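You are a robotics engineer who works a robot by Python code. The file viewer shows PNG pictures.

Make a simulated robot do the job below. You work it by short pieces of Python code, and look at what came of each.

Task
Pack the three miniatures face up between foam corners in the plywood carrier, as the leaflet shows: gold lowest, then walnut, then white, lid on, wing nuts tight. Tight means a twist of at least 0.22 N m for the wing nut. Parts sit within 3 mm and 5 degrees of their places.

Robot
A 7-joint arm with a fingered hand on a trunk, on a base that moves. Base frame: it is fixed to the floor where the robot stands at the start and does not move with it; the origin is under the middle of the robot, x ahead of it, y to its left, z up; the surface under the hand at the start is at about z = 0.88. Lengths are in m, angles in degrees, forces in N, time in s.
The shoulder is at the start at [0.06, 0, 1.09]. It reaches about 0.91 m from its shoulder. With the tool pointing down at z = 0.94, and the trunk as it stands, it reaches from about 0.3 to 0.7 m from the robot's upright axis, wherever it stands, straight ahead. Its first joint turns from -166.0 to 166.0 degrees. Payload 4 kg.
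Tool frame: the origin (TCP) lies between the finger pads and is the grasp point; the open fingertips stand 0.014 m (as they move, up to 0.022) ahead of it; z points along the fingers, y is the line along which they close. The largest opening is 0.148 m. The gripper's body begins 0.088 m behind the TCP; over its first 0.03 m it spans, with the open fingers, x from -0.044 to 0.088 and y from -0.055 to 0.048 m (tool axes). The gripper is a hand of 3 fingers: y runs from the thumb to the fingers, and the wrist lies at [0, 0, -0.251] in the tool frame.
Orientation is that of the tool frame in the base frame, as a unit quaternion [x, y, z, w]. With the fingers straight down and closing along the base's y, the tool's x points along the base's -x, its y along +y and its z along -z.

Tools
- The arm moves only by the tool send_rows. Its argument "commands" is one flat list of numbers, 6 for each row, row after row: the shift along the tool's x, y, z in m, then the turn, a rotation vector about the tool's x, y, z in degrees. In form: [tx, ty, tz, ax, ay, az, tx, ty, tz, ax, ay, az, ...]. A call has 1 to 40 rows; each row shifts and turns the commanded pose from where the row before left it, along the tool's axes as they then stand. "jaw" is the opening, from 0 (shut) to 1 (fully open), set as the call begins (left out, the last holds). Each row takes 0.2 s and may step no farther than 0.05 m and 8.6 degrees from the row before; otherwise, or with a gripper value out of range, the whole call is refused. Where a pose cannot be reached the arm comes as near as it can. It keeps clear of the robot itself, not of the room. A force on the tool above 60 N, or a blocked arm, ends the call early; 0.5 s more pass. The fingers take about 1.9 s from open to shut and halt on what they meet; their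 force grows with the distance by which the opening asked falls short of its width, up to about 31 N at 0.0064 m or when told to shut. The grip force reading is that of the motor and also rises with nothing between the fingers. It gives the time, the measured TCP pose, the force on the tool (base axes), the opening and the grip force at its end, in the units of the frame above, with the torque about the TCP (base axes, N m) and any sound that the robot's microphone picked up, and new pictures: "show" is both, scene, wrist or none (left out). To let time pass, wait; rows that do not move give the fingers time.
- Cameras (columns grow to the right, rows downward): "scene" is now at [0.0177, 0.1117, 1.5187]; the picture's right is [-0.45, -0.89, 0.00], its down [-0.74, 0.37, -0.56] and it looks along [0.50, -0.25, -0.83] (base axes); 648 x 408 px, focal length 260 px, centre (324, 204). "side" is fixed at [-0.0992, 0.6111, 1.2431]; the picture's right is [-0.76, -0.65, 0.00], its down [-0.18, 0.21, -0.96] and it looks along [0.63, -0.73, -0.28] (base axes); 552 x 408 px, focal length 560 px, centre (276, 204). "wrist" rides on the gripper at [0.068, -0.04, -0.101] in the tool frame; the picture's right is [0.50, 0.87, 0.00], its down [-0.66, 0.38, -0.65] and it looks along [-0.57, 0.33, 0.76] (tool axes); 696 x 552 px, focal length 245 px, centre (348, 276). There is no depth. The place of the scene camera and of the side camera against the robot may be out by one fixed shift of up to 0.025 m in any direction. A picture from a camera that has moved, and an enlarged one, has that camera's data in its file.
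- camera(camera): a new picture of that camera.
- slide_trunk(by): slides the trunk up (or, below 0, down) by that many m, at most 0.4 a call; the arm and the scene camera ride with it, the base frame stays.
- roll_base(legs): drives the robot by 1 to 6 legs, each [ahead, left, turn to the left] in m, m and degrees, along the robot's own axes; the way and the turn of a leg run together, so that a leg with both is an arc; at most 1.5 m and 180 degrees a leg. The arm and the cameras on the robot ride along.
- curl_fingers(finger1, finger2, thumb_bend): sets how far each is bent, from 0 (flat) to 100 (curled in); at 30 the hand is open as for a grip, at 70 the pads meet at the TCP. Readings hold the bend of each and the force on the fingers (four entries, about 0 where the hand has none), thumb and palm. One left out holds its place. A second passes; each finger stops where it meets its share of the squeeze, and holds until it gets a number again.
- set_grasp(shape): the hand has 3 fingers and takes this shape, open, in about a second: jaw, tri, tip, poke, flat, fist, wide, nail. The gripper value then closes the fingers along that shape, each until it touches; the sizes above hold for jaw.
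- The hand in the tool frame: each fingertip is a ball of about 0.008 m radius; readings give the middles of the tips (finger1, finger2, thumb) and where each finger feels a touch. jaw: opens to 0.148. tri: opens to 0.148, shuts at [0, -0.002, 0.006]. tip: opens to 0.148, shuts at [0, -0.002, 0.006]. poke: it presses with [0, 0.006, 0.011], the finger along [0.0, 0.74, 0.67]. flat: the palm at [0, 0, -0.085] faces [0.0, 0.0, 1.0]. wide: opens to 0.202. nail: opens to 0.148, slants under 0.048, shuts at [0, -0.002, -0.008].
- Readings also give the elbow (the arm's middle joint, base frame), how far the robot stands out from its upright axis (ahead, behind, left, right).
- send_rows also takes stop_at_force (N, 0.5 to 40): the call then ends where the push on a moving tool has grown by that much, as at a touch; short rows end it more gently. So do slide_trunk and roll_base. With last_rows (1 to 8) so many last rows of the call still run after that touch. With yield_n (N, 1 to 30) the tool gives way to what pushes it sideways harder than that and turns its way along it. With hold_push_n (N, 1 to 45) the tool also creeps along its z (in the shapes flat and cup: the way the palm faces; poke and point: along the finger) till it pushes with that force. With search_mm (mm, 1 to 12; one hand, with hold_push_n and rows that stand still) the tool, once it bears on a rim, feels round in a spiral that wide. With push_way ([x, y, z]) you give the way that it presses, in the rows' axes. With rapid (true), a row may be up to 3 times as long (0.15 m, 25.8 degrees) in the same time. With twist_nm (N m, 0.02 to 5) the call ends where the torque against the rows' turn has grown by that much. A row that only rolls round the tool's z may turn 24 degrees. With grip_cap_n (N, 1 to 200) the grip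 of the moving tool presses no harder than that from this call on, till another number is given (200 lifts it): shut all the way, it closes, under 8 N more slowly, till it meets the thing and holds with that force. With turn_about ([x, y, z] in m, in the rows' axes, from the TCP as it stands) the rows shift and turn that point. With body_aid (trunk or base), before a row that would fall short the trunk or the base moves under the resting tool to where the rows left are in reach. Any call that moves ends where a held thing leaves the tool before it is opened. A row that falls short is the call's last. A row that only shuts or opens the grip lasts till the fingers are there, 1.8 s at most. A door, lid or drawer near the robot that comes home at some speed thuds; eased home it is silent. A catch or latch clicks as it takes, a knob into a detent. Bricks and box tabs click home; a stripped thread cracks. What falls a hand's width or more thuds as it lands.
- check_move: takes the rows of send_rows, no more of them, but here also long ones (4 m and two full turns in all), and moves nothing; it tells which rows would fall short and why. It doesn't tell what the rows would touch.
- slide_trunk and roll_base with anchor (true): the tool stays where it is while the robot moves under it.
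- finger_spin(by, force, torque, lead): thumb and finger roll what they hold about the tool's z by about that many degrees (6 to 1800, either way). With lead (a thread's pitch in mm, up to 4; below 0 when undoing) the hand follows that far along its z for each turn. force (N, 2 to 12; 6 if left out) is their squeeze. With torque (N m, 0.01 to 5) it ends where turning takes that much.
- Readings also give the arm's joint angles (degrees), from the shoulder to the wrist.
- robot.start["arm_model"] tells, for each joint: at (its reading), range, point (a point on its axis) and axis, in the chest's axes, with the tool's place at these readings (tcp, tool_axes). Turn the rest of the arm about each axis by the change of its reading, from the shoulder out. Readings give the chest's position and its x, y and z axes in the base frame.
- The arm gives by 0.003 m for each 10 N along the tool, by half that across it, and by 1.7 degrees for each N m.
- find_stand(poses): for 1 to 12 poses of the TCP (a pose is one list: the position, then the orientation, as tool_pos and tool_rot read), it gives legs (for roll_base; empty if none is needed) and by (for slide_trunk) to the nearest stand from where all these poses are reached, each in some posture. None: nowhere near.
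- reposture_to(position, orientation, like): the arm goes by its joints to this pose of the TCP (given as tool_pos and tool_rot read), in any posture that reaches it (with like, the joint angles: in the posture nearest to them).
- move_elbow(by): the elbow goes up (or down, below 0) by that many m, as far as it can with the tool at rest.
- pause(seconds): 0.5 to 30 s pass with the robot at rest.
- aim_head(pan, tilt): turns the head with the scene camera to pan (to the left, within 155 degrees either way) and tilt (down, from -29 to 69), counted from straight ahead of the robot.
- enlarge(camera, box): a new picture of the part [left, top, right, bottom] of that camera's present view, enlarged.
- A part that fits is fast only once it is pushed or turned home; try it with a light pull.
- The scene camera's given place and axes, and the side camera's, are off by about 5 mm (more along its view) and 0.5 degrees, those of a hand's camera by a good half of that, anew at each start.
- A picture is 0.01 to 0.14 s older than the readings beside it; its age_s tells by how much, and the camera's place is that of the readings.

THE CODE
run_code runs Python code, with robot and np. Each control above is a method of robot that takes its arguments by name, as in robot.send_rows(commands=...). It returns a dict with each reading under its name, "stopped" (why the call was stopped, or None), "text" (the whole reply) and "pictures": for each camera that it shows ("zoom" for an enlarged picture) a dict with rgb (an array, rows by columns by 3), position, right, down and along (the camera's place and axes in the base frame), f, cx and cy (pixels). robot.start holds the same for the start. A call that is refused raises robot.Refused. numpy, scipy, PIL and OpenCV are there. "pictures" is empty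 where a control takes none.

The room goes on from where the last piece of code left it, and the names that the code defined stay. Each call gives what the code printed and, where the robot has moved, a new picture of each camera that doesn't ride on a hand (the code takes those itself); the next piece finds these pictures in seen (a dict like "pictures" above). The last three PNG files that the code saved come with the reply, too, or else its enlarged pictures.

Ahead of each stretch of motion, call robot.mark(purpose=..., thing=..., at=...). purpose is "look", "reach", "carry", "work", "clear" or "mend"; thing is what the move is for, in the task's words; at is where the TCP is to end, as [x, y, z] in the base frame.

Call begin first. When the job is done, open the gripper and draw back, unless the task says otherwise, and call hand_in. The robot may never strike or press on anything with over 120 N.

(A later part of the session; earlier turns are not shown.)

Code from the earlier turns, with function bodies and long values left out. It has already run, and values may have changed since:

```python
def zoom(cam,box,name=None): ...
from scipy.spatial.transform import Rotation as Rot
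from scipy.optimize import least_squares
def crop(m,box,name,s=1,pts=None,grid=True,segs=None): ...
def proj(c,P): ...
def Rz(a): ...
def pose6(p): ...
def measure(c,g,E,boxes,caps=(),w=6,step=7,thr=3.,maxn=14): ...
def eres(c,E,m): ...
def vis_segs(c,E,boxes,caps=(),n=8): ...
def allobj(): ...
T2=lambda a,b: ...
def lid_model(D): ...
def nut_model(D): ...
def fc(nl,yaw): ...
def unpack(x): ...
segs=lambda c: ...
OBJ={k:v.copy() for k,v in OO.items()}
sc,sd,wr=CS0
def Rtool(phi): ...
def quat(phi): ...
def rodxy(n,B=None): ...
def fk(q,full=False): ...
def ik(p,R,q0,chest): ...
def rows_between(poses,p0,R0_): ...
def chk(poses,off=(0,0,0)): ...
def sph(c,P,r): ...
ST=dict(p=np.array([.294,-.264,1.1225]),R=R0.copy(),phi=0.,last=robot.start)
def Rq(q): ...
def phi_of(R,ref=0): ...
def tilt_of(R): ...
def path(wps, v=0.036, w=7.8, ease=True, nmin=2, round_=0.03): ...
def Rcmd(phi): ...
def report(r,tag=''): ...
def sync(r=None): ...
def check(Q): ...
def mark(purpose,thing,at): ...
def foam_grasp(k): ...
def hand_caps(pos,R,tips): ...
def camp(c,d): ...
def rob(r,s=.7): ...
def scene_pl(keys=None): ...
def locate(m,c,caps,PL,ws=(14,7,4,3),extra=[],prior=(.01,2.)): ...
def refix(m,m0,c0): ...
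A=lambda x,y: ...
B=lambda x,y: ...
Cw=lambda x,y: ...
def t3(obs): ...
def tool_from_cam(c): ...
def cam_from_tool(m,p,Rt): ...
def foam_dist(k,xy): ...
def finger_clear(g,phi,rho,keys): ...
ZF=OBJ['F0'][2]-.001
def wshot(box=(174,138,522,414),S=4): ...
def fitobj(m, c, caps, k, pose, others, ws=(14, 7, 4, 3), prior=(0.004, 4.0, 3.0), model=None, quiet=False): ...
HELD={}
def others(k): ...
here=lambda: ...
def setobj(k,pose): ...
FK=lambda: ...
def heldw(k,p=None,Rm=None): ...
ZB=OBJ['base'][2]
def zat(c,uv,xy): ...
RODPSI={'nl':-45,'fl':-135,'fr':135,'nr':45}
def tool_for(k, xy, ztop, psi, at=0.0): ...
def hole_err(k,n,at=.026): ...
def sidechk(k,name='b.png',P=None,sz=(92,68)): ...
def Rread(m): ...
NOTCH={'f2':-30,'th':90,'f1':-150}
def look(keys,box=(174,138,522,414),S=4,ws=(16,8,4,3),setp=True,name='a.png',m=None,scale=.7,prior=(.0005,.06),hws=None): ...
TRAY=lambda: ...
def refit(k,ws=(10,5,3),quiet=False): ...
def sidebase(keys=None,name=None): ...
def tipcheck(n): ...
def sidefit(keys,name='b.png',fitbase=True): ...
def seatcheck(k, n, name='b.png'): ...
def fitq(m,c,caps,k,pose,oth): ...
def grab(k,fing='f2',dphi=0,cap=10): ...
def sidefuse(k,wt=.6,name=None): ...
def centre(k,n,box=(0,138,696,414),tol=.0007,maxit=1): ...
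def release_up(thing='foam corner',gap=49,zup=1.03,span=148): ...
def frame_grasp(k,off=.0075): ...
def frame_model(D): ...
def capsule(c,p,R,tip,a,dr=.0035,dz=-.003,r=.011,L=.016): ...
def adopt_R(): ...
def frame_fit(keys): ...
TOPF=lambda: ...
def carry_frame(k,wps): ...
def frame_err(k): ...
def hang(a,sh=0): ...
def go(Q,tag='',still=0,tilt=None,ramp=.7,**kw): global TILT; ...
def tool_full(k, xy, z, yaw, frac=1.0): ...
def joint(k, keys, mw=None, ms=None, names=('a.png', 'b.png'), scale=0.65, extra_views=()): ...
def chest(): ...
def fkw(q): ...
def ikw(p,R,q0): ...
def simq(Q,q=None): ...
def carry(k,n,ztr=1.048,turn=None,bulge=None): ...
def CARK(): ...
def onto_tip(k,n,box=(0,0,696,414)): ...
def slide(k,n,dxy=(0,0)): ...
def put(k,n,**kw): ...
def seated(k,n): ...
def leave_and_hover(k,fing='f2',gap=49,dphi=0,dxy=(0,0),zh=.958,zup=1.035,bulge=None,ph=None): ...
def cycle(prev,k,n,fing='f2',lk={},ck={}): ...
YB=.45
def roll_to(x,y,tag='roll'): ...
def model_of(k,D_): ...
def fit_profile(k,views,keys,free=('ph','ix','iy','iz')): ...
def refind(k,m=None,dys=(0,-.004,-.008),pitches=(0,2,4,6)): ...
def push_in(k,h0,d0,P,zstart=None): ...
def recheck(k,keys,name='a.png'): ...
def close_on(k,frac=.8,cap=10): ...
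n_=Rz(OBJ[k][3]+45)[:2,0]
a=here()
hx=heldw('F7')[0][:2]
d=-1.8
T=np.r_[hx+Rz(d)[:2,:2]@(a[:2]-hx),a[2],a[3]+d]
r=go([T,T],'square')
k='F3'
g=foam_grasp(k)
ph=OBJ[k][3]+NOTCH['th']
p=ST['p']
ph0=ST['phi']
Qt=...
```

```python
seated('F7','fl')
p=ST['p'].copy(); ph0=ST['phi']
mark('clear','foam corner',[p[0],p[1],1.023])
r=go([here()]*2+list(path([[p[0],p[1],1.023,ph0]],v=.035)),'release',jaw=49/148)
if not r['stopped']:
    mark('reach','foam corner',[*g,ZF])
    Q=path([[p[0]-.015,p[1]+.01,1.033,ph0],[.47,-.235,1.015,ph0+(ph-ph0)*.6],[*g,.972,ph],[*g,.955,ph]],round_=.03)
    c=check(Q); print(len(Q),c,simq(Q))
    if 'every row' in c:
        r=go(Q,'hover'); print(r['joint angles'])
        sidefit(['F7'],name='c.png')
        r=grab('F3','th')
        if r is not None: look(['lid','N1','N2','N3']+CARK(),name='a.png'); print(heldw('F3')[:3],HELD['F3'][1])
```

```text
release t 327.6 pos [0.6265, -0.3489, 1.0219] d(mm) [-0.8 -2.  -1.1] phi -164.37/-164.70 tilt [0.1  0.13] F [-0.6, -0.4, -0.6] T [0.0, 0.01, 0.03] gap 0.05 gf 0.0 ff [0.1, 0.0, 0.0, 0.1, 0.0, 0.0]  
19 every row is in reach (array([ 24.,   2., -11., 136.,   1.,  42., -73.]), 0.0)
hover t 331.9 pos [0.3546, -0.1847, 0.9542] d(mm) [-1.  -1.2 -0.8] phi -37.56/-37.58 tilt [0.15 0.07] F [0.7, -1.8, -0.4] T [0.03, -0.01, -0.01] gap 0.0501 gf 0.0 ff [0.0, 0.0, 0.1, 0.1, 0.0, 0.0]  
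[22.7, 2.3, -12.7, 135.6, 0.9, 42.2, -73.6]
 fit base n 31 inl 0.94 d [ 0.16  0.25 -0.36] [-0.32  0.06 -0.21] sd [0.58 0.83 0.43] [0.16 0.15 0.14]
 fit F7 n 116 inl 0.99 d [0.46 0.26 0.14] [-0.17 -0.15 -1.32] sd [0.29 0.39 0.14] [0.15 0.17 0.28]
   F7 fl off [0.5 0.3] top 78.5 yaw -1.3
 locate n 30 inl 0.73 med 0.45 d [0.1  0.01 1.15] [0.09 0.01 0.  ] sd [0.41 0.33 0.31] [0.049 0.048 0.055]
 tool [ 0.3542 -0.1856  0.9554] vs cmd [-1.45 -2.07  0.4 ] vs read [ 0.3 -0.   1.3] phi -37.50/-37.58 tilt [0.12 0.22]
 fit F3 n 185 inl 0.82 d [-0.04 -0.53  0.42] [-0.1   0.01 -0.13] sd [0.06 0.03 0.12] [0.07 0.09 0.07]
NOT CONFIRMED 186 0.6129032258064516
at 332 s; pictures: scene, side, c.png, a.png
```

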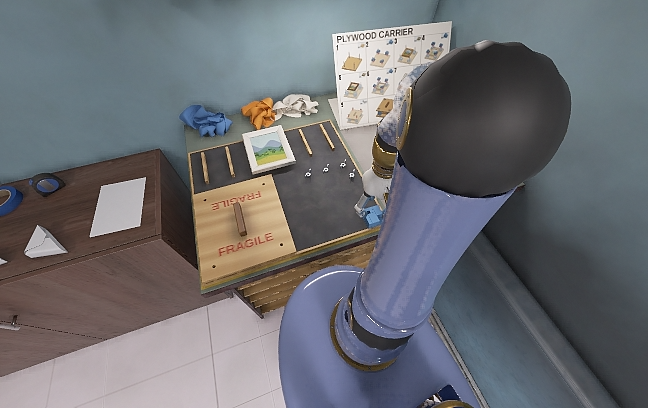

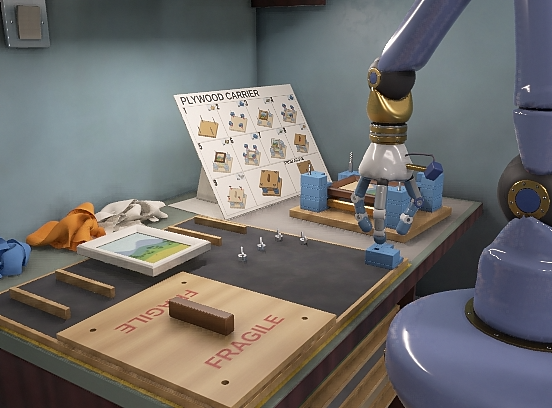

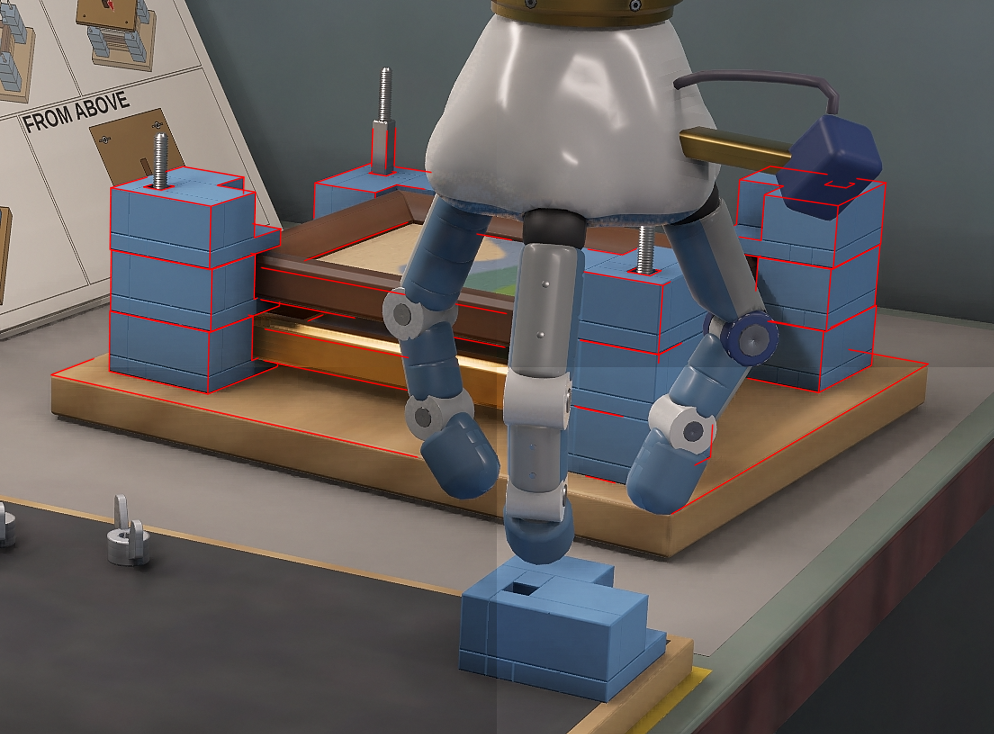

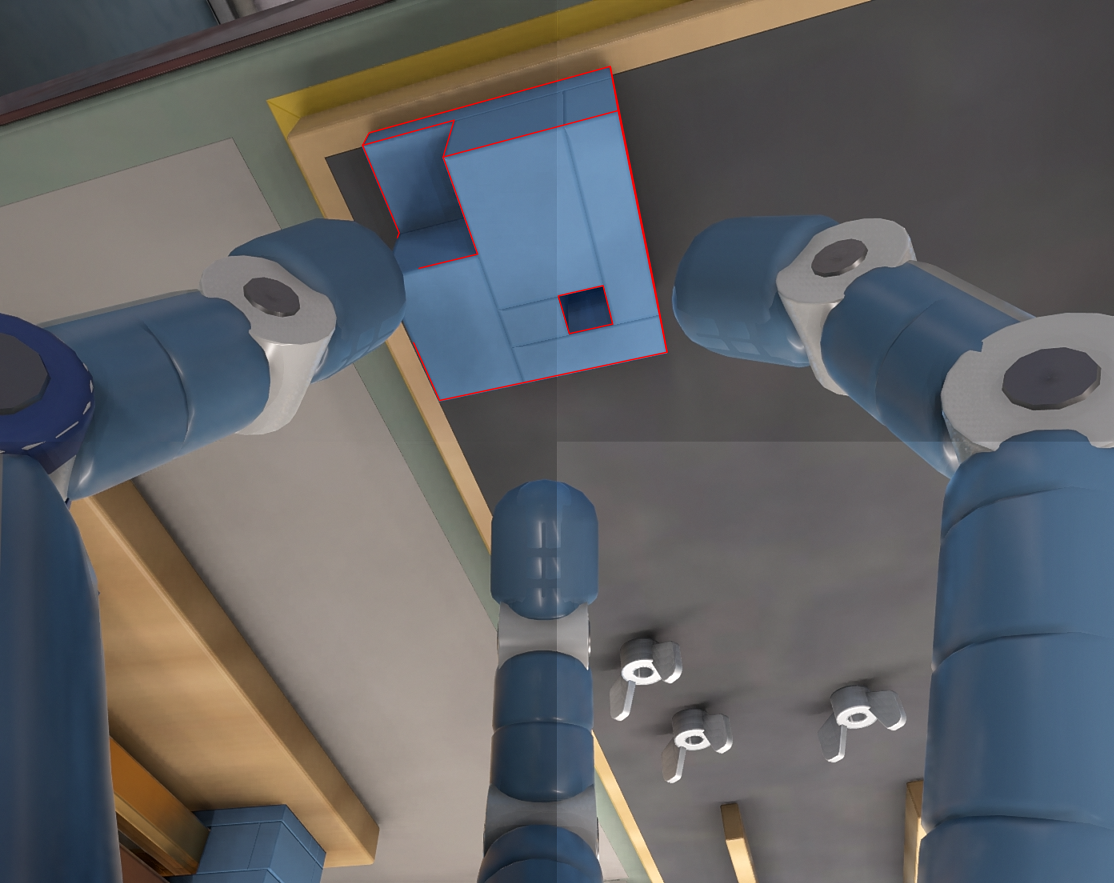

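```python
k='F3'; OBJ[k]=np.array([0.3602,-0.1775,0.9189,-127.5824])
look(['F3','N1','N2','N3']+CARK(),name=None); print(fitq(ST['m'],ST['c'],ST['caps'],k,pose6(OBJ[k]),others(k)))
g=foam_grasp(k); ph=OBJ[k][3]+NOTCH['th']; z0=ST['p'][2]
r=go([np.r_[g,z,ph] for z in (z0-.006,z0-.018,ZF+.011,ZF+.005,ZF+.001,ZF)],'down')
if not r['stopped'] and np.linalg.norm(r['ft_force'])<3:
    r=go([here()],'close',jaw=0,grip_cap_n=10)
    R_,t_=pose6(OBJ[k]); Rt=Rcmd(ph); HELD[k]=(Rt.T@R_,Rt.T@(t_-np.r_[g,ZF]))
    look(['N1','N2','N3']+CARK(),name='a.png'); print(heldw('F3')[:3],HELD['F3'][1])
    p=ST['p'].copy(); ph0=ST['phi']
    Q=path([[p[0],p[1],.95,ph0],[.48,-.215,1.046,ph0-45]],round_=.02); print(len(Q),check(Q),simq(Q),simq(Q[:4]))
```

```text
locate n 304 inl 0.82 med 0.32 d [0.15 0.29 0.76] [ 0.09 -0.08 -0.03] sd [0.06 0.09 0.12] [0.024 0.027 0.023]
 tool [ 0.3542 -0.1851  0.955 ] vs cmd [ 0.07  0.5  -0.4 ] vs read [0.3 0.5 0.9] phi -37.46/-37.58 tilt [0.22 0.2 ]
(185, 0.8108108108108109)
down t 333.5 pos [0.3558, -0.1836, 0.9185] d(mm) [ 0.2 -0.2  0.6] phi -37.56/-37.58 tilt [0.11 0.33] F [-0.1, 0.4, -0.5] T [0.02, -0.02, -0.01] gap 0.0501 gf 0.1 ff [0.1, 0.0, 0.1, 0.0, 0.1, 0.0]  
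close t 334.6 pos [0.3558, -0.1836, 0.9184] d(mm) [ 0.2 -0.2  0.5] phi -37.56/-37.58 tilt [0.07 0.22] F [-0.6, 0.3, 0.9] T [0.01, 0.0, -0.01] gap 0.0381 gf 10.2 ff [5.2, 5.3, 0.1, 0.0, 5.4, 0.0]  
 fit F3 n 125 inl 0.85 d [-0.55 -0.84 -0.09] [-0.21  0.53 -0.01] sd [0.06 0.04 0.1 ] [0.14 0.12 0.09]
 locate n 21 inl 0.67 med 0.30 d [-0.08  0.17  0.38] [0.02 0.01 0.02] sd [0.4  0.32 0.29] [0.051 0.049 0.058]
 tool [ 0.355  -0.184   0.9186] vs cmd [-0.61 -0.55  0.74] vs read [-0.   0.1  0.4] phi -37.48/-37.58 tilt [0.11 0.06]
(array([ 0.359 , -0.1789,  0.9196]), np.float64(-127.48858815641861), array([-0.1055,  0.5889])) [-0.0001  0.0065 -0.001 ]
9 every row is in reach (array([ 19.,  14., -16., 103.,   4.,  64., -29.]), 0.0) (array([ 22.,   6., -13., 125.,   2.,  49., -57.]), 0.0)
at 335 s; pictures: scene, side, a.png
```

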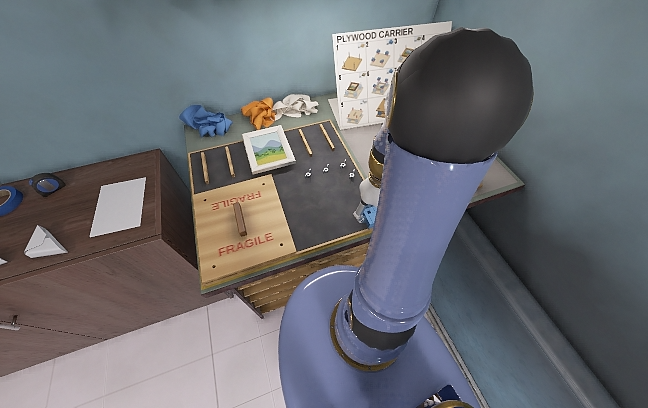

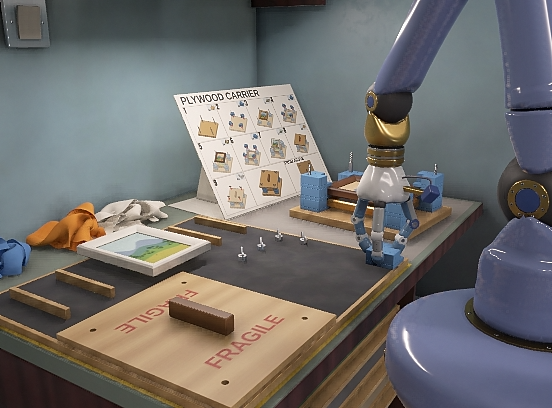

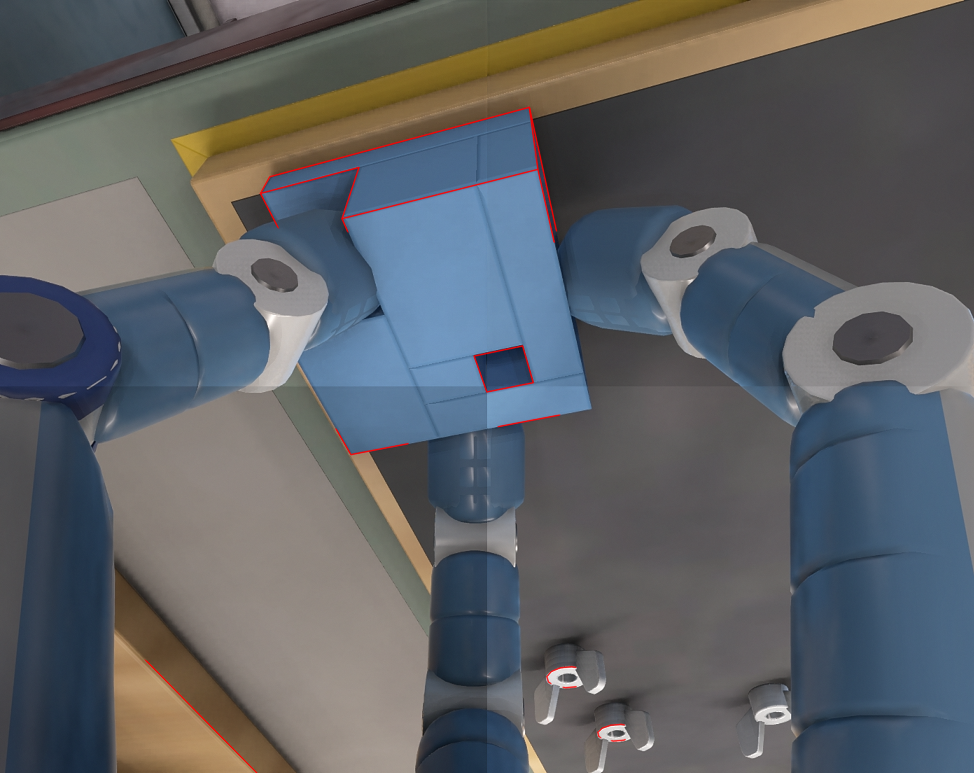

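```python
k='F3'; n='fr'; psi=OBJ['base'][3]+RODPSI[n]+YB
T=tool_for(k,rodxy(n),ZB+.1012+.026+.009,psi,.026); print(T)
mark('carry','foam corner',[T[0],T[1],ZB+.078])
r=go(Q,'lift')
if not r['stopped']:
    r=roll_to(.040,-.245)
    if not r['stopped']:
        Q=path([[T[0],T[1],1.047,T[3]],T],round_=.015); c=check(Q); print(len(Q),c,simq(Q))
        if 'every row' in c:
            r=go(Q,'carry'); print(r['joint angles'])
            look(CARK(),box=(0,0,696,414),name='a.png',scale=.4); sidefuse(k); e=hole_err(k,n)
```

```text
[   0.6331   -0.5142    1.0355 -132.4113]
lift t 336.9 pos [0.4814, -0.214, 1.0446] d(mm) [ 1.4  1.  -1.4] phi -82.54/-82.58 tilt [0.07 0.25] F [-0.2, -0.6, 0.6] T [0.0, 0.01, 0.02] gap 0.0357 gf 10.3 ff [6.8, 7.2, 0.0, 0.0, 6.8, 0.1]  
roll t 338.7 pos [0.4986, -0.3594, 1.0444] d(mm) [0. 0. 0.] phi -82.46/-82.48 tilt [-0.01  0.16] F [0.7, -0.1, -0.3] T [0.0, 0.0, -0.02] gap 0.0355 gf 9.5 ff [5.4, 5.4, 0.0, 0.1, 9.9, 0.0]  
[0.0395, -0.2454, 15.2] [19.3, 14.3, -15.8, 102.1, 4.2, 64.3, -29.1]
9 every row is in reach (array([ 34.,  51., -23.,  45.,  18.,  86.,   7.]), 0.0)
carry t 340.9 pos [0.6344, -0.5135, 1.0362] d(mm) [1.3 0.7 0.7] phi -132.20/-132.41 tilt [-0.3   0.12] F [0.4, 0.3, -0.4] T [-0.02, 0.04, 0.01] gap 0.0365 gf 9.8 ff [4.6, 5.2, 0.1, 0.0, 11.9, 0.0]  
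[33.9, 51.4, -23.3, 44.5, 17.8, 86.6, 7.1]
 fit F3 n 33 inl 0.76 d [0.38 0.73 0.6 ] [-0.41  0.11 -2.46] sd [0.29 0.42 0.54] [0.68 0.35 0.4 ]
 locate n 399 inl 0.58 med 0.81 d [-0.91  0.62 -0.78] [ 0.12  0.02 -0.14] sd [0.13 0.15 0.12] [0.035 0.036 0.021]
 tool [ 0.6333 -0.5132  1.0348] vs cmd [ 0.24  0.96 -0.73] vs read [-1.   0.4 -0.6] phi -132.20/-132.41 tilt [-0.23  0.08]
 fit F3 n 58 inl 0.72 d [ 0.31  0.31 -0.94] [-1.49  0.25 -0.41] sd [0.54 0.84 0.3 ] [0.42 0.41 0.7 ]
 hole err mm [0.5  1.39] yaw err -1.91 tilt [-0.09  0.35] top over base 136.1
at 341 s; pictures: scene, side, a.png
```

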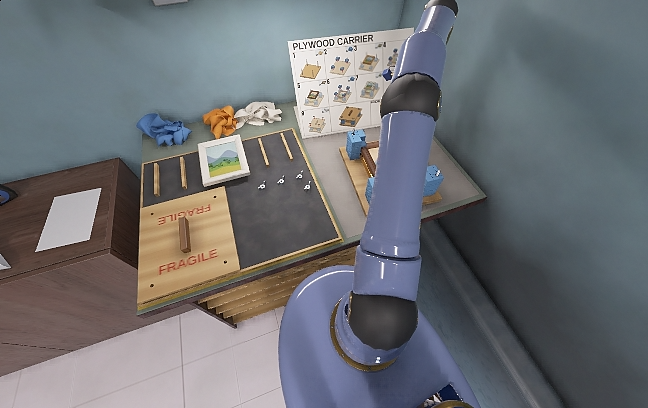

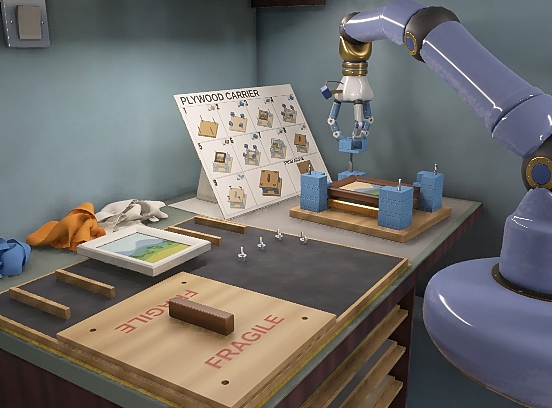

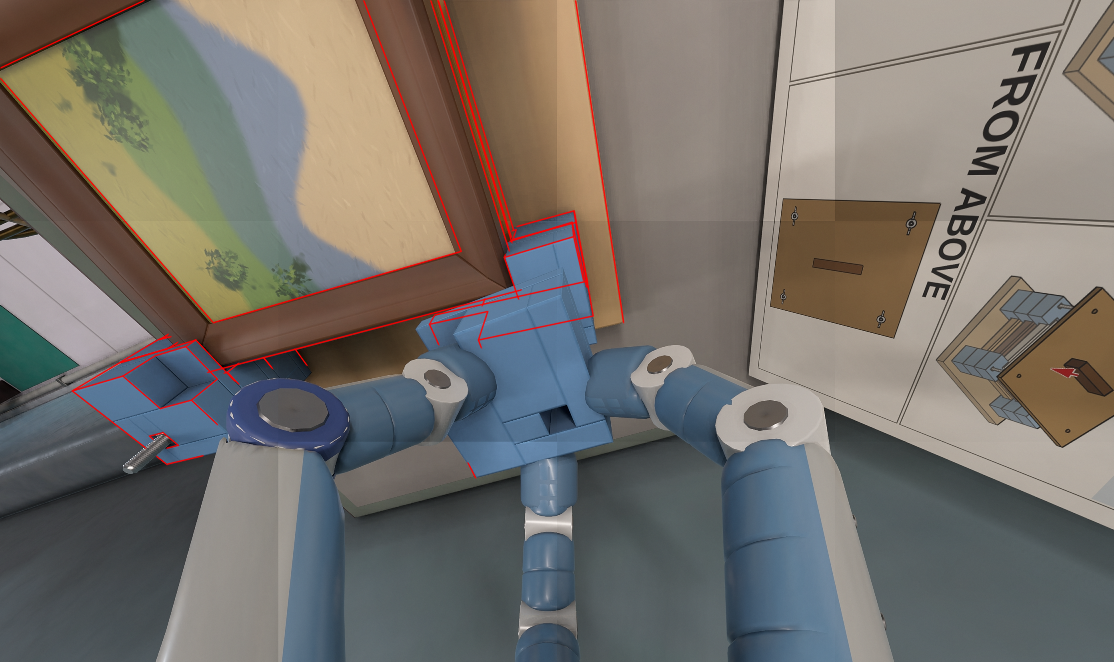

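```python
m=wshot((174,138,522,414),4); crop(m,[0,0,9999,9999],'a.png',.8,grid=True)
ms=zoom('side',[306,115,398,183]); crop(ms,[0,0,552,408],'b.png',2.2,grid=False)
print(ST['last']['fingertips'],ST['last']['bend'])
```

```text
[[0.0183, 0.0098, 0.0044], [-0.0186, 0.0104, 0.0038], [0.0013, -0.0266, 0.0043]] [64.0, 64.0, 60.0]
at 341 s; pictures: a.png, b.png
```

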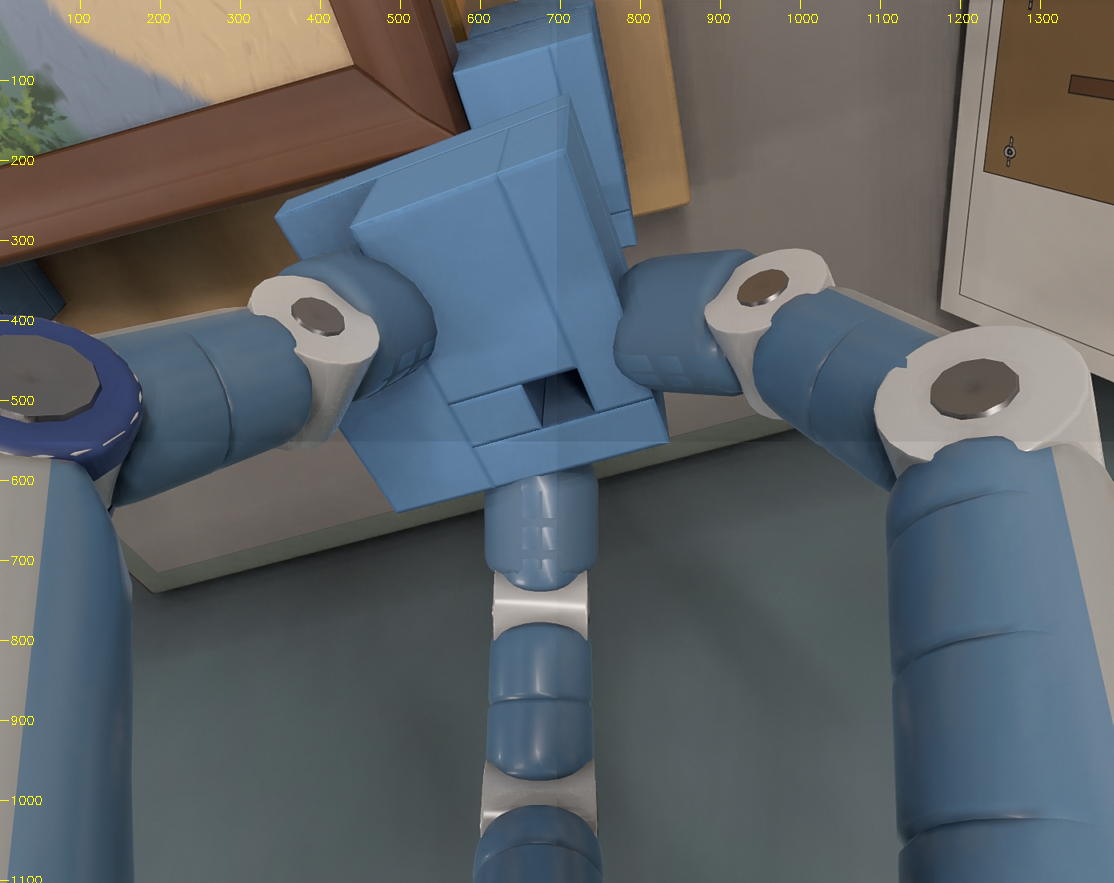

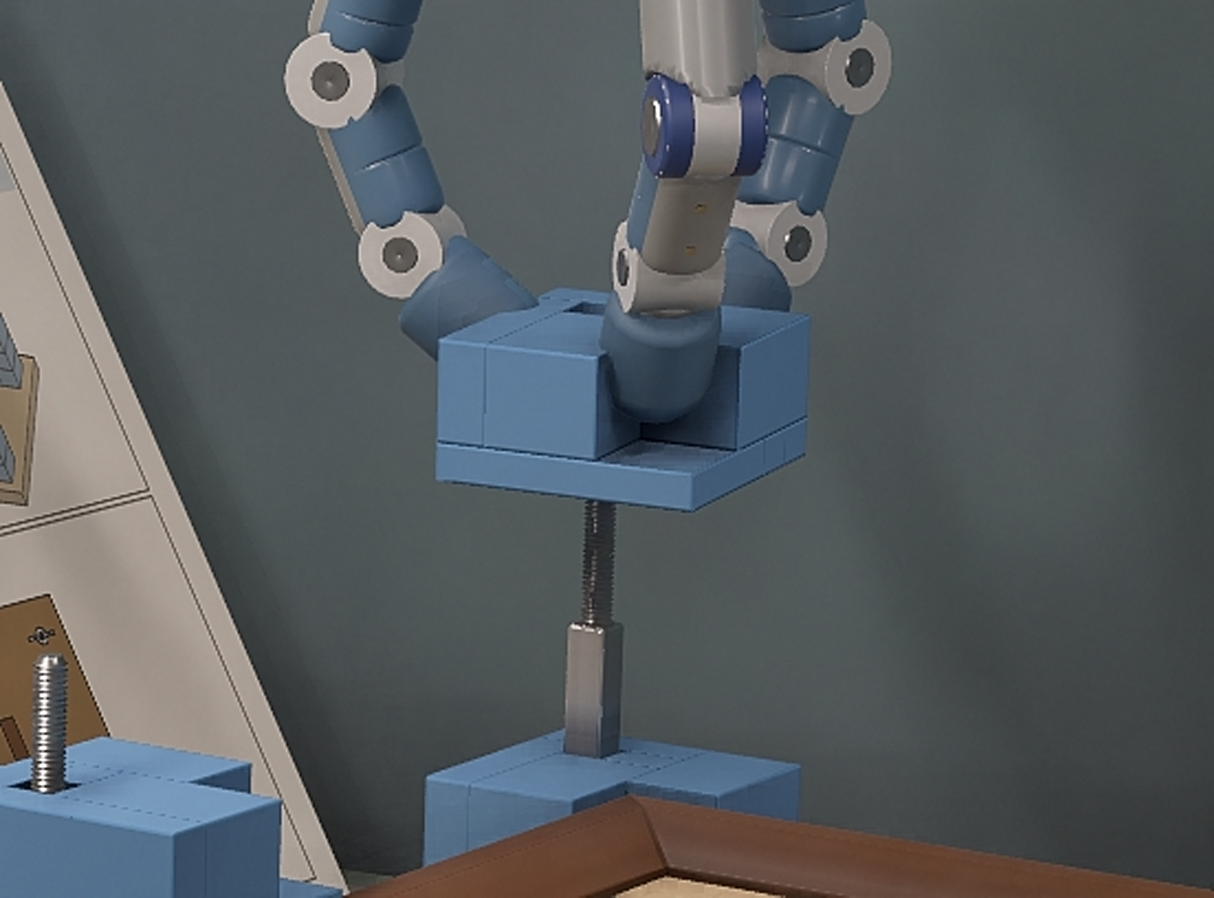

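```python
def refind2(k,m,c,caps,Rm,p,yaws=(-8,-4,0,4,8),shifts=((0,0,0),(0,.002,.002),(.002,0,.002),(-.002,0,.002))):
    Rh,th=HELD[k]; best=None
    for a in yaws:
        for s_ in shifts:
            ps=fitobj(m,c,caps,k,(Rz(a)@Rm@Rh,p+Rm@(th+np.array(s_))),[],ws=(24,12,6,3),quiet=True,prior=(.004,6,5)); n,q=fitq(m,c,caps,k,ps,[])
            if best is None or n*q>best[0]: best=(n*q,n,q,ps,a,s_)
    print(' refind',best[1:3],best[4:]); R_,t_=best[3]; HELD[k]=(Rm.T@R_,Rm.T@(t_-p))
k='F3'; c=refix(m,None,ST['c'])
refind2(k,m,c,ST['caps'],ST['Rm'],ST['pm']); print(heldw(k)[:3],HELD[k][1])
look(CARK(),box=(0,0,696,414),name='a.png',scale=.4,hws=(5,3)); hole_err(k,'fr'); sidefuse(k,name='b.png'); hole_err(k,'fr')
```

```text
refind (95, 0.6947368421052632) (8, (0.002, 0, 0.002))
(array([ 0.6379, -0.5118,  1.0362]), np.float64(142.39406888884258), array([-3.8402,  2.3449])) [ 0.0041  0.0025 -0.0014]
 fit F3 n 95 inl 0.72 d [0.04 0.01 0.03] [-0.03  0.07 -0.03] sd [0.07 0.07 0.15] [0.13 0.2  0.12]
 locate n 428 inl 0.59 med 0.82 d [-0.93  0.68 -0.71] [ 0.13 -0.   -0.14] sd [0.13 0.15 0.12] [0.035 0.035 0.021]
 tool [ 0.6333 -0.5132  1.0349] vs cmd [0.01 0.04 0.08] vs read [-1.   0.5 -0.5] phi -132.19/-132.41 tilt [-0.24  0.07]
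 hole err mm [-0.93  4.77] yaw err 5.14 tilt [-3.88  2.4 ] top over base 136.0
 fit F3 n 85 inl 0.78 d [-0.98 -0.84  0.15] [ 1.32 -2.42  1.01] sd [0.52 0.83 0.27] [0.38 0.38 0.32]
 hole err mm [-1.18  4.44] yaw err 5.14 tilt [-3.88  2.4 ] top over base 136.1
at 341 s; pictures: a.png, b.png
```

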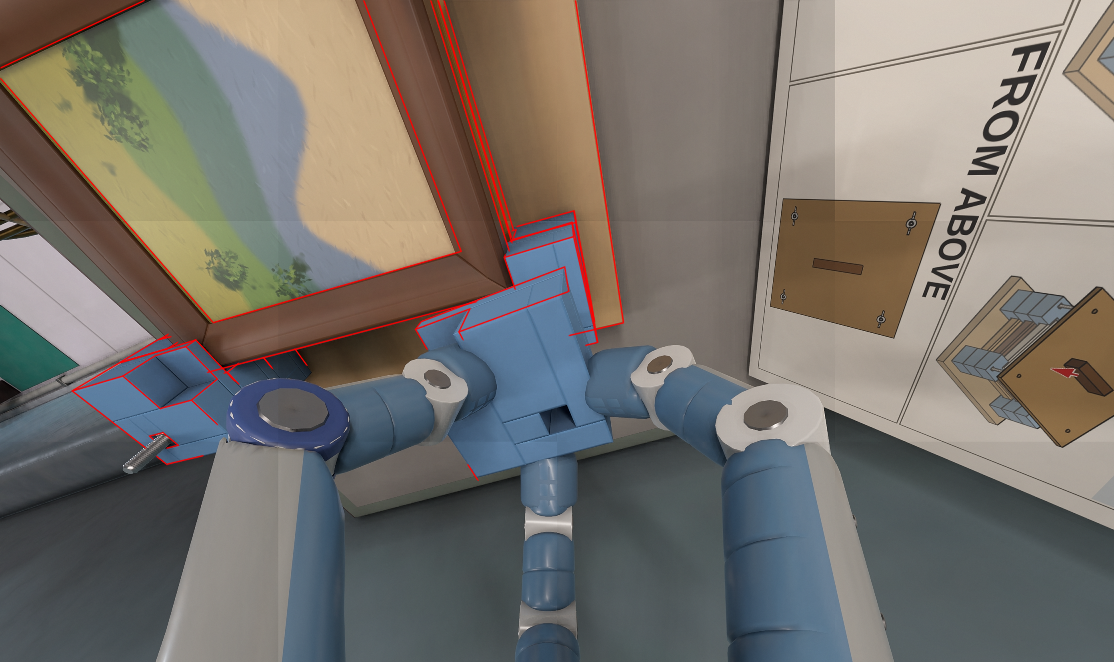

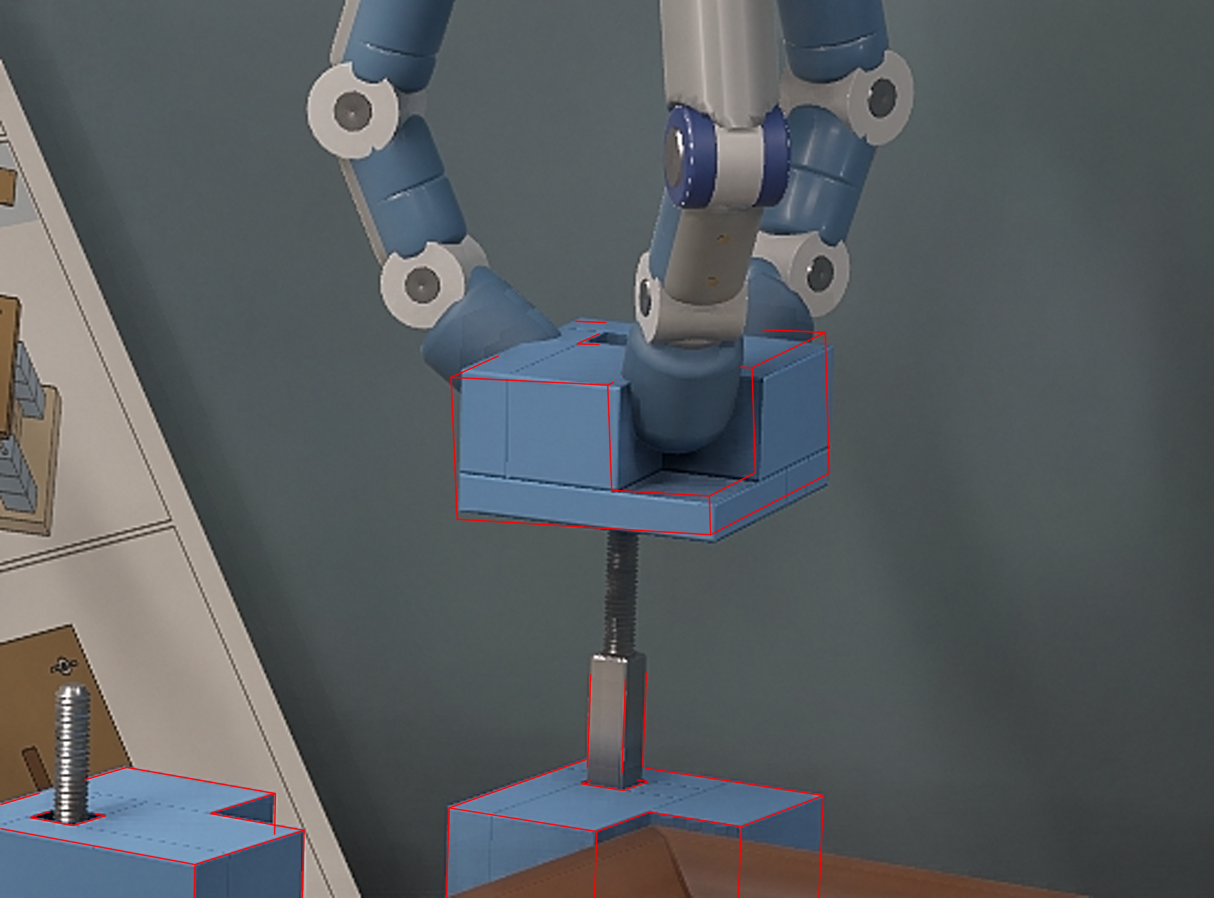

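```python
o_,i_,n_,H_,l_,h_=-.014,.036,.017,.026,.0075,.0045
Wp=[((i_,o_,0),(566,149)),((i_,o_,-H_),(570,95)),((i_,n_,0),(351,226)),((i_,n_,l_-H_),(376,181)),((i_,i_,l_-H_),(275,216)),((i_,i_,-H_),(286,202)),((o_,o_,0),(669,440)),((o_,i_,0),(397,512)),((h_,-h_,0),(577,368)),((h_,h_,0),(522,383)),((-h_,h_,0),(541,428)),((-h_,-h_,0),(595,411))]
Sp=[((i_,o_,0),(440,342)),((i_,o_,-H_),(437,479)),((i_,n_,0),(599,356)),((i_,n_,l_-H_),(597,459)),((i_,i_,l_-H_),(692,476)),((i_,i_,-H_),(692,511)),((n_,i_,0),(740,346)),((n_,i_,l_-H_),(737,449)),((o_,i_,0),(809,316)),((o_,i_,-H_),(805,454))]
cw=refix(m,None,ST['c']); cs=refix(ms,None,sd); Qm=Rz(-45)
tw,yaw,tl_,Rw=heldw('F3')
def f(x,ws=1.,wsd=1.):
    R_=Rot.from_rotvec(np.radians(x[3:6])).as_matrix()@Rw; t_=tw+x[:3]
    a=[proj(cw,t_+R_@Qm@np.array(P))-(np.array(u)+.5)/.8 for P,u in Wp]
    b=[proj(cs,t_+R_@Qm@np.array(P))-(np.array(u)+.5)/2.2 for P,u in Sp]
    return np.r_[np.ravel(a)/2*ws,np.ravel(b)/.7*wsd]
for w in ((1,1),(1,0),(0,1)):
    s=least_squares(f,np.zeros(6),args=w,x_scale=[.001]*3+[1]*3,loss='soft_l1'); x=s.x
    R_=Rot.from_rotvec(np.radians(x[3:6])).as_matrix()@Rw; t_=tw+x[:3]
    print(w,'top',np.round((t_-np.r_[rodxy('fr'),ZB])*1e3,2),'bottom',np.round((t_+R_@[0,0,-.026]-np.r_[rodxy('fr'),ZB])*1e3,2),'yaw err %.2f'%(np.degrees(np.arctan2(R_[1,0],R_[0,0]))-137.23),'tilt',np.round(np.degrees(np.cross([0,0,1],R_[:,2])[:2]),2))
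    if w==(1,1): best=(R_,t_); print(np.round(f(x),1))
```

```text
(1, 1) top [ -1.26   6.09 135.84] bottom [ -0.97   4.95 109.87] yaw err 6.14 tilt [-2.51 -0.65]
[-0.5  0.1 -1.4 -1.7 -0.7  1.4  0.9 -1.4 -1.8  1.7 -0.1 -0.8  0.4  1.  -0.1  1.3  0.   0.1  0.1  0.8  1.2 -0.1  0.5  1.2 -1.2 -0.7 -0.6  2.5 -1.6  1.1 -1.8
  0.7  0.5 -3.1 -0.2  1.2 -0.   0.9  0.1  0.3  1.  -0.9  0.7  0.8]
(1, 0) top [ -1.42   5.77 135.12] bottom [ -1.21   4.42 109.16] yaw err 5.91 tilt [-2.97 -0.46]
(0, 1) top [  3.8   -1.87 134.34] bottom [  4.23  -2.97 108.37] yaw err 6.42 tilt [-2.43 -0.95]
at 341 s; pictures: none, as the robot has not moved
```

```python
_hc0=hand_caps; CAPS=1.
def hand_caps(pos,R,tips): return [(c,r*(CAPS if r<.013 else 1)) for c,r in _hc0(pos,R,tips)]
R_,t_=best; Rm=ST['Rm']; HELD['F3']=(Rm.T@R_,Rm.T@(t_-ST['pm']))
CAPS=.7
psi=OBJ['base'][3]+RODPSI['fr']+YB
T,tl=tool_full('F3',rodxy('fr'),ZB+.1012+.026+.004,psi); print(T,tl)
a=here(); r=go([a+(T-a)*np.array([.6,.6,.3,.6]),T,T],'square up',tilt=tl,ramp=.6,stop_at_force=4)
look(CARK(),box=(0,0,696,414),name='a.png',scale=.4,hws=(8,5,3)); hole_err('F3','fr'); sidefuse('F3',name='b.png'); hole_err('F3','fr')
```

```text
[   0.6342   -0.5192    1.0303 -138.0976] [2.5659 0.3934]
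square up t 341.8 pos [0.635, -0.5206, 1.0311] d(mm) [ 0.8 -1.4  0.8] phi -137.91/-138.10 tilt [2.49 0.22] F [0.1, 0.3, -0.3] T [0.01, 0.01, -0.01] gap 0.0359 gf 10.1 ff [3.7, 5.0, 0.1, 0.0, 11.6, 0.0]  
 fit F3 n 144 inl 0.78 d [-0.23 -0.29  0.  ] [ 0.86 -0.43  0.01] sd [0.04 0.04 0.1 ] [0.1  0.11 0.08]
 locate n 259 inl 0.47 med 1.10 d [ 0.18  0.31 -0.06] [ 0.01 -0.09 -0.05] sd [0.13 0.2  0.17] [0.049 0.038 0.034]
 tool [ 0.6351 -0.5195  1.0306] vs cmd [ 0.92 -0.31  0.29] vs read [ 0.4  0.2 -0.1] phi -137.94/-138.10 tilt [2.51 0.24]
 hole err mm [ 0.99 -0.14] yaw err 0.37 tilt [ 1.03 -0.68] top over base 131.5
 fit F3 n 94 inl 0.94 d [0.81 0.09 0.1 ] [0.43 0.04 0.09] sd [0.52 0.82 0.22] [0.25 0.27 0.31]
 hole err mm [ 1.47 -0.03] yaw err 0.37 tilt [ 1.03 -0.68] top over base 131.6
at 342 s; pictures: scene, side, a.png, b.png
```

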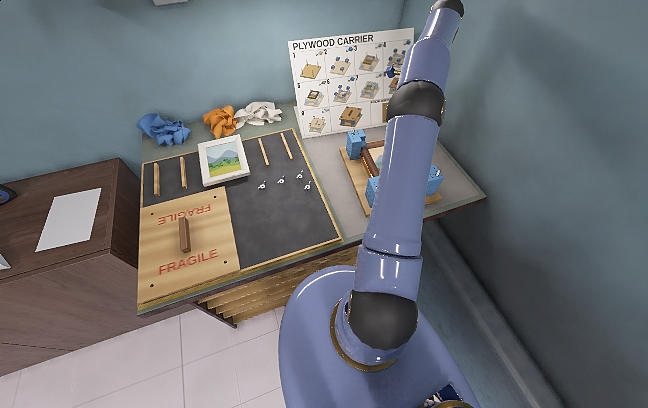

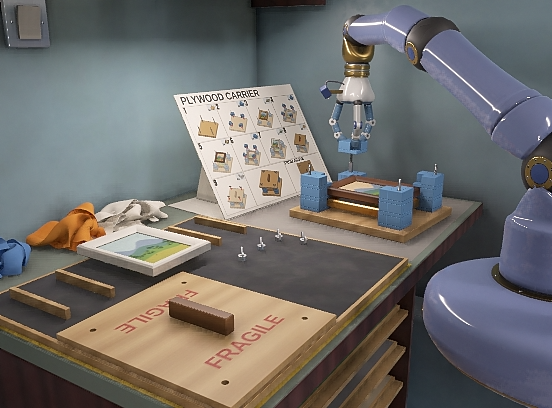

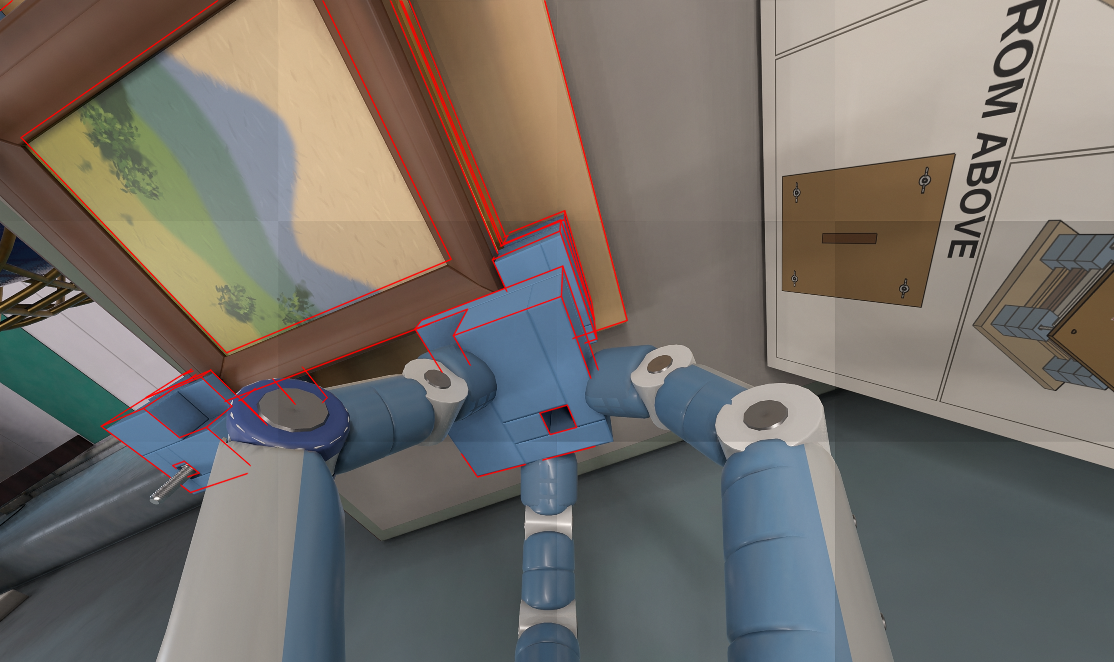

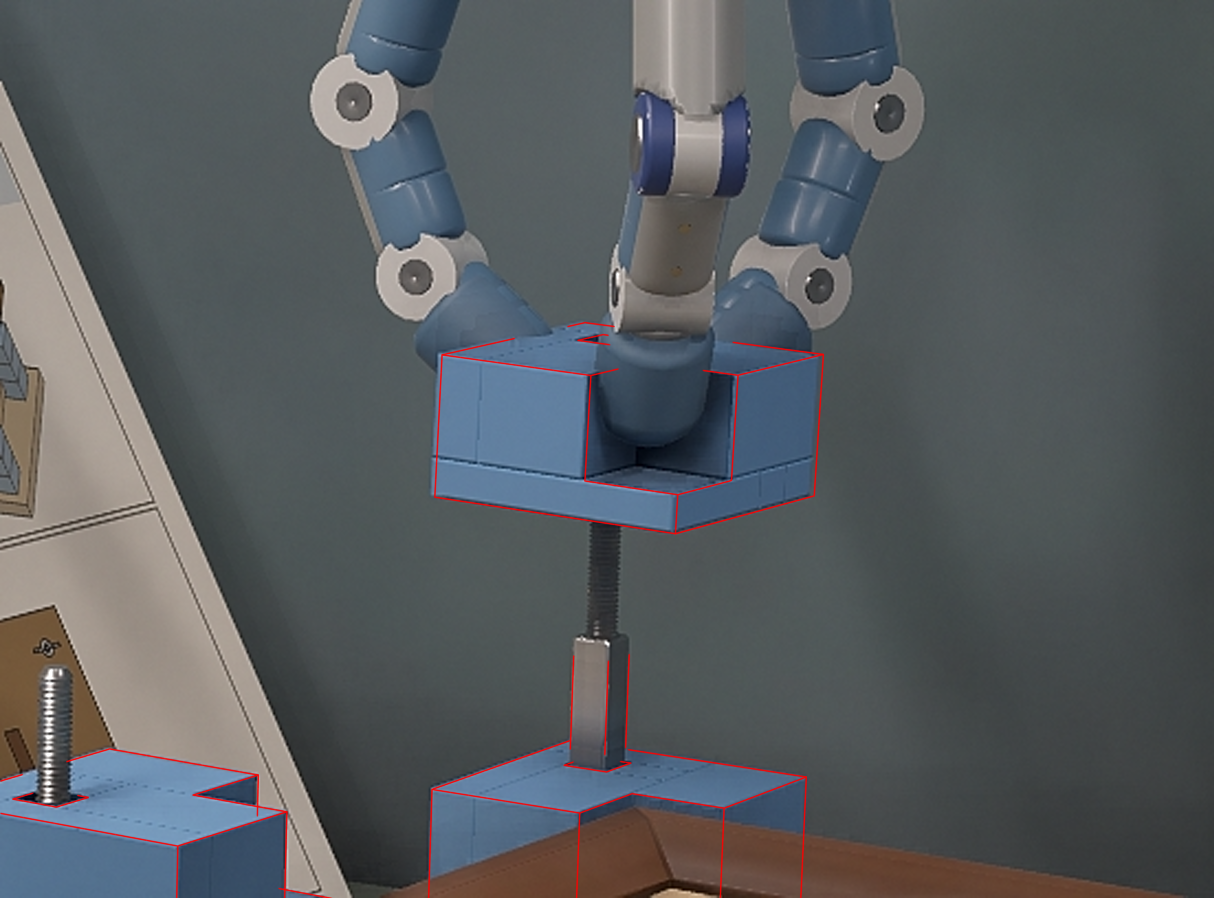

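```python
m=ST['m']
look([j for j in CARK() if j not in ('walnut','gold')],m=m,name=None,hws=(4,3)); refit('walnut',ws=(16,8,4,3)); print(OBJ['walnut'])
look([j for j in CARK() if j not in ('gold',)],m=m,name='a.png',scale=.4,hws=(4,3)); hole_err('F3','fr')
joint('F3',['F6','F11','F7','F10'],names=(None,'b.png')); hole_err('F3','fr')
```

```text
fit F3 n 143 inl 0.78 d [-0. -0. -0.] [-0.  0. -0.] sd [0.04 0.04 0.1 ] [0.1  0.11 0.08]
 locate n 242 inl 0.48 med 1.03 d [ 0.18  1.26 -0.1 ] [-0.06 -0.13  0.13] sd [0.14 0.19 0.18] [0.048 0.042 0.026]
 tool [ 0.6352 -0.5184  1.0305] vs cmd [-0.4   0.94 -0.19] vs read [ 0.5  1.3 -0.2] phi -137.78/-138.10 tilt [2.61 0.31]
 fit walnut n 80 inl 0.93 d [-3.5  -0.86 -1.27] [ 0.03 -0.1   0.2 ] sd [0.07 0.04 0.11] [0.09 0.06 0.05]
[ 0.5249 -0.4348  0.9339  2.6177]
 fit F3 n 143 inl 0.78 d [-0. -0. -0.] [-0.  0. -0.] sd [0.04 0.04 0.1 ] [0.1  0.11 0.08]
 locate n 329 inl 0.47 med 1.09 d [ 0.    1.34 -0.33] [-0.03 -0.15  0.17] sd [0.11 0.17 0.13] [0.037 0.036 0.024]
 tool [ 0.6351 -0.5184  1.0303] vs cmd [-0.15  0.02 -0.2 ] vs read [ 0.3  1.3 -0.4] phi -137.73/-138.10 tilt [2.59 0.32]
 hole err mm [0.89 0.97] yaw err 0.58 tilt [ 1.11 -0.6 ] top over base 131.2
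 joint cam [0.14 0.08 0.72] part [0.28 0.15 0.75] [ 0.06 -0.1   0.01] corners [[0.09, -0.17, -0.33], [-0.08, 0.04, 0.18], [0.0, -0.01, 0.25], [0.42, -0.14, -0.83]] rms 0.46
 hole err mm [1.22 1.14] yaw err 0.59 tilt [ 1.17 -0.7 ] top over base 131.9
at 342 s; pictures: a.png, b.png
```

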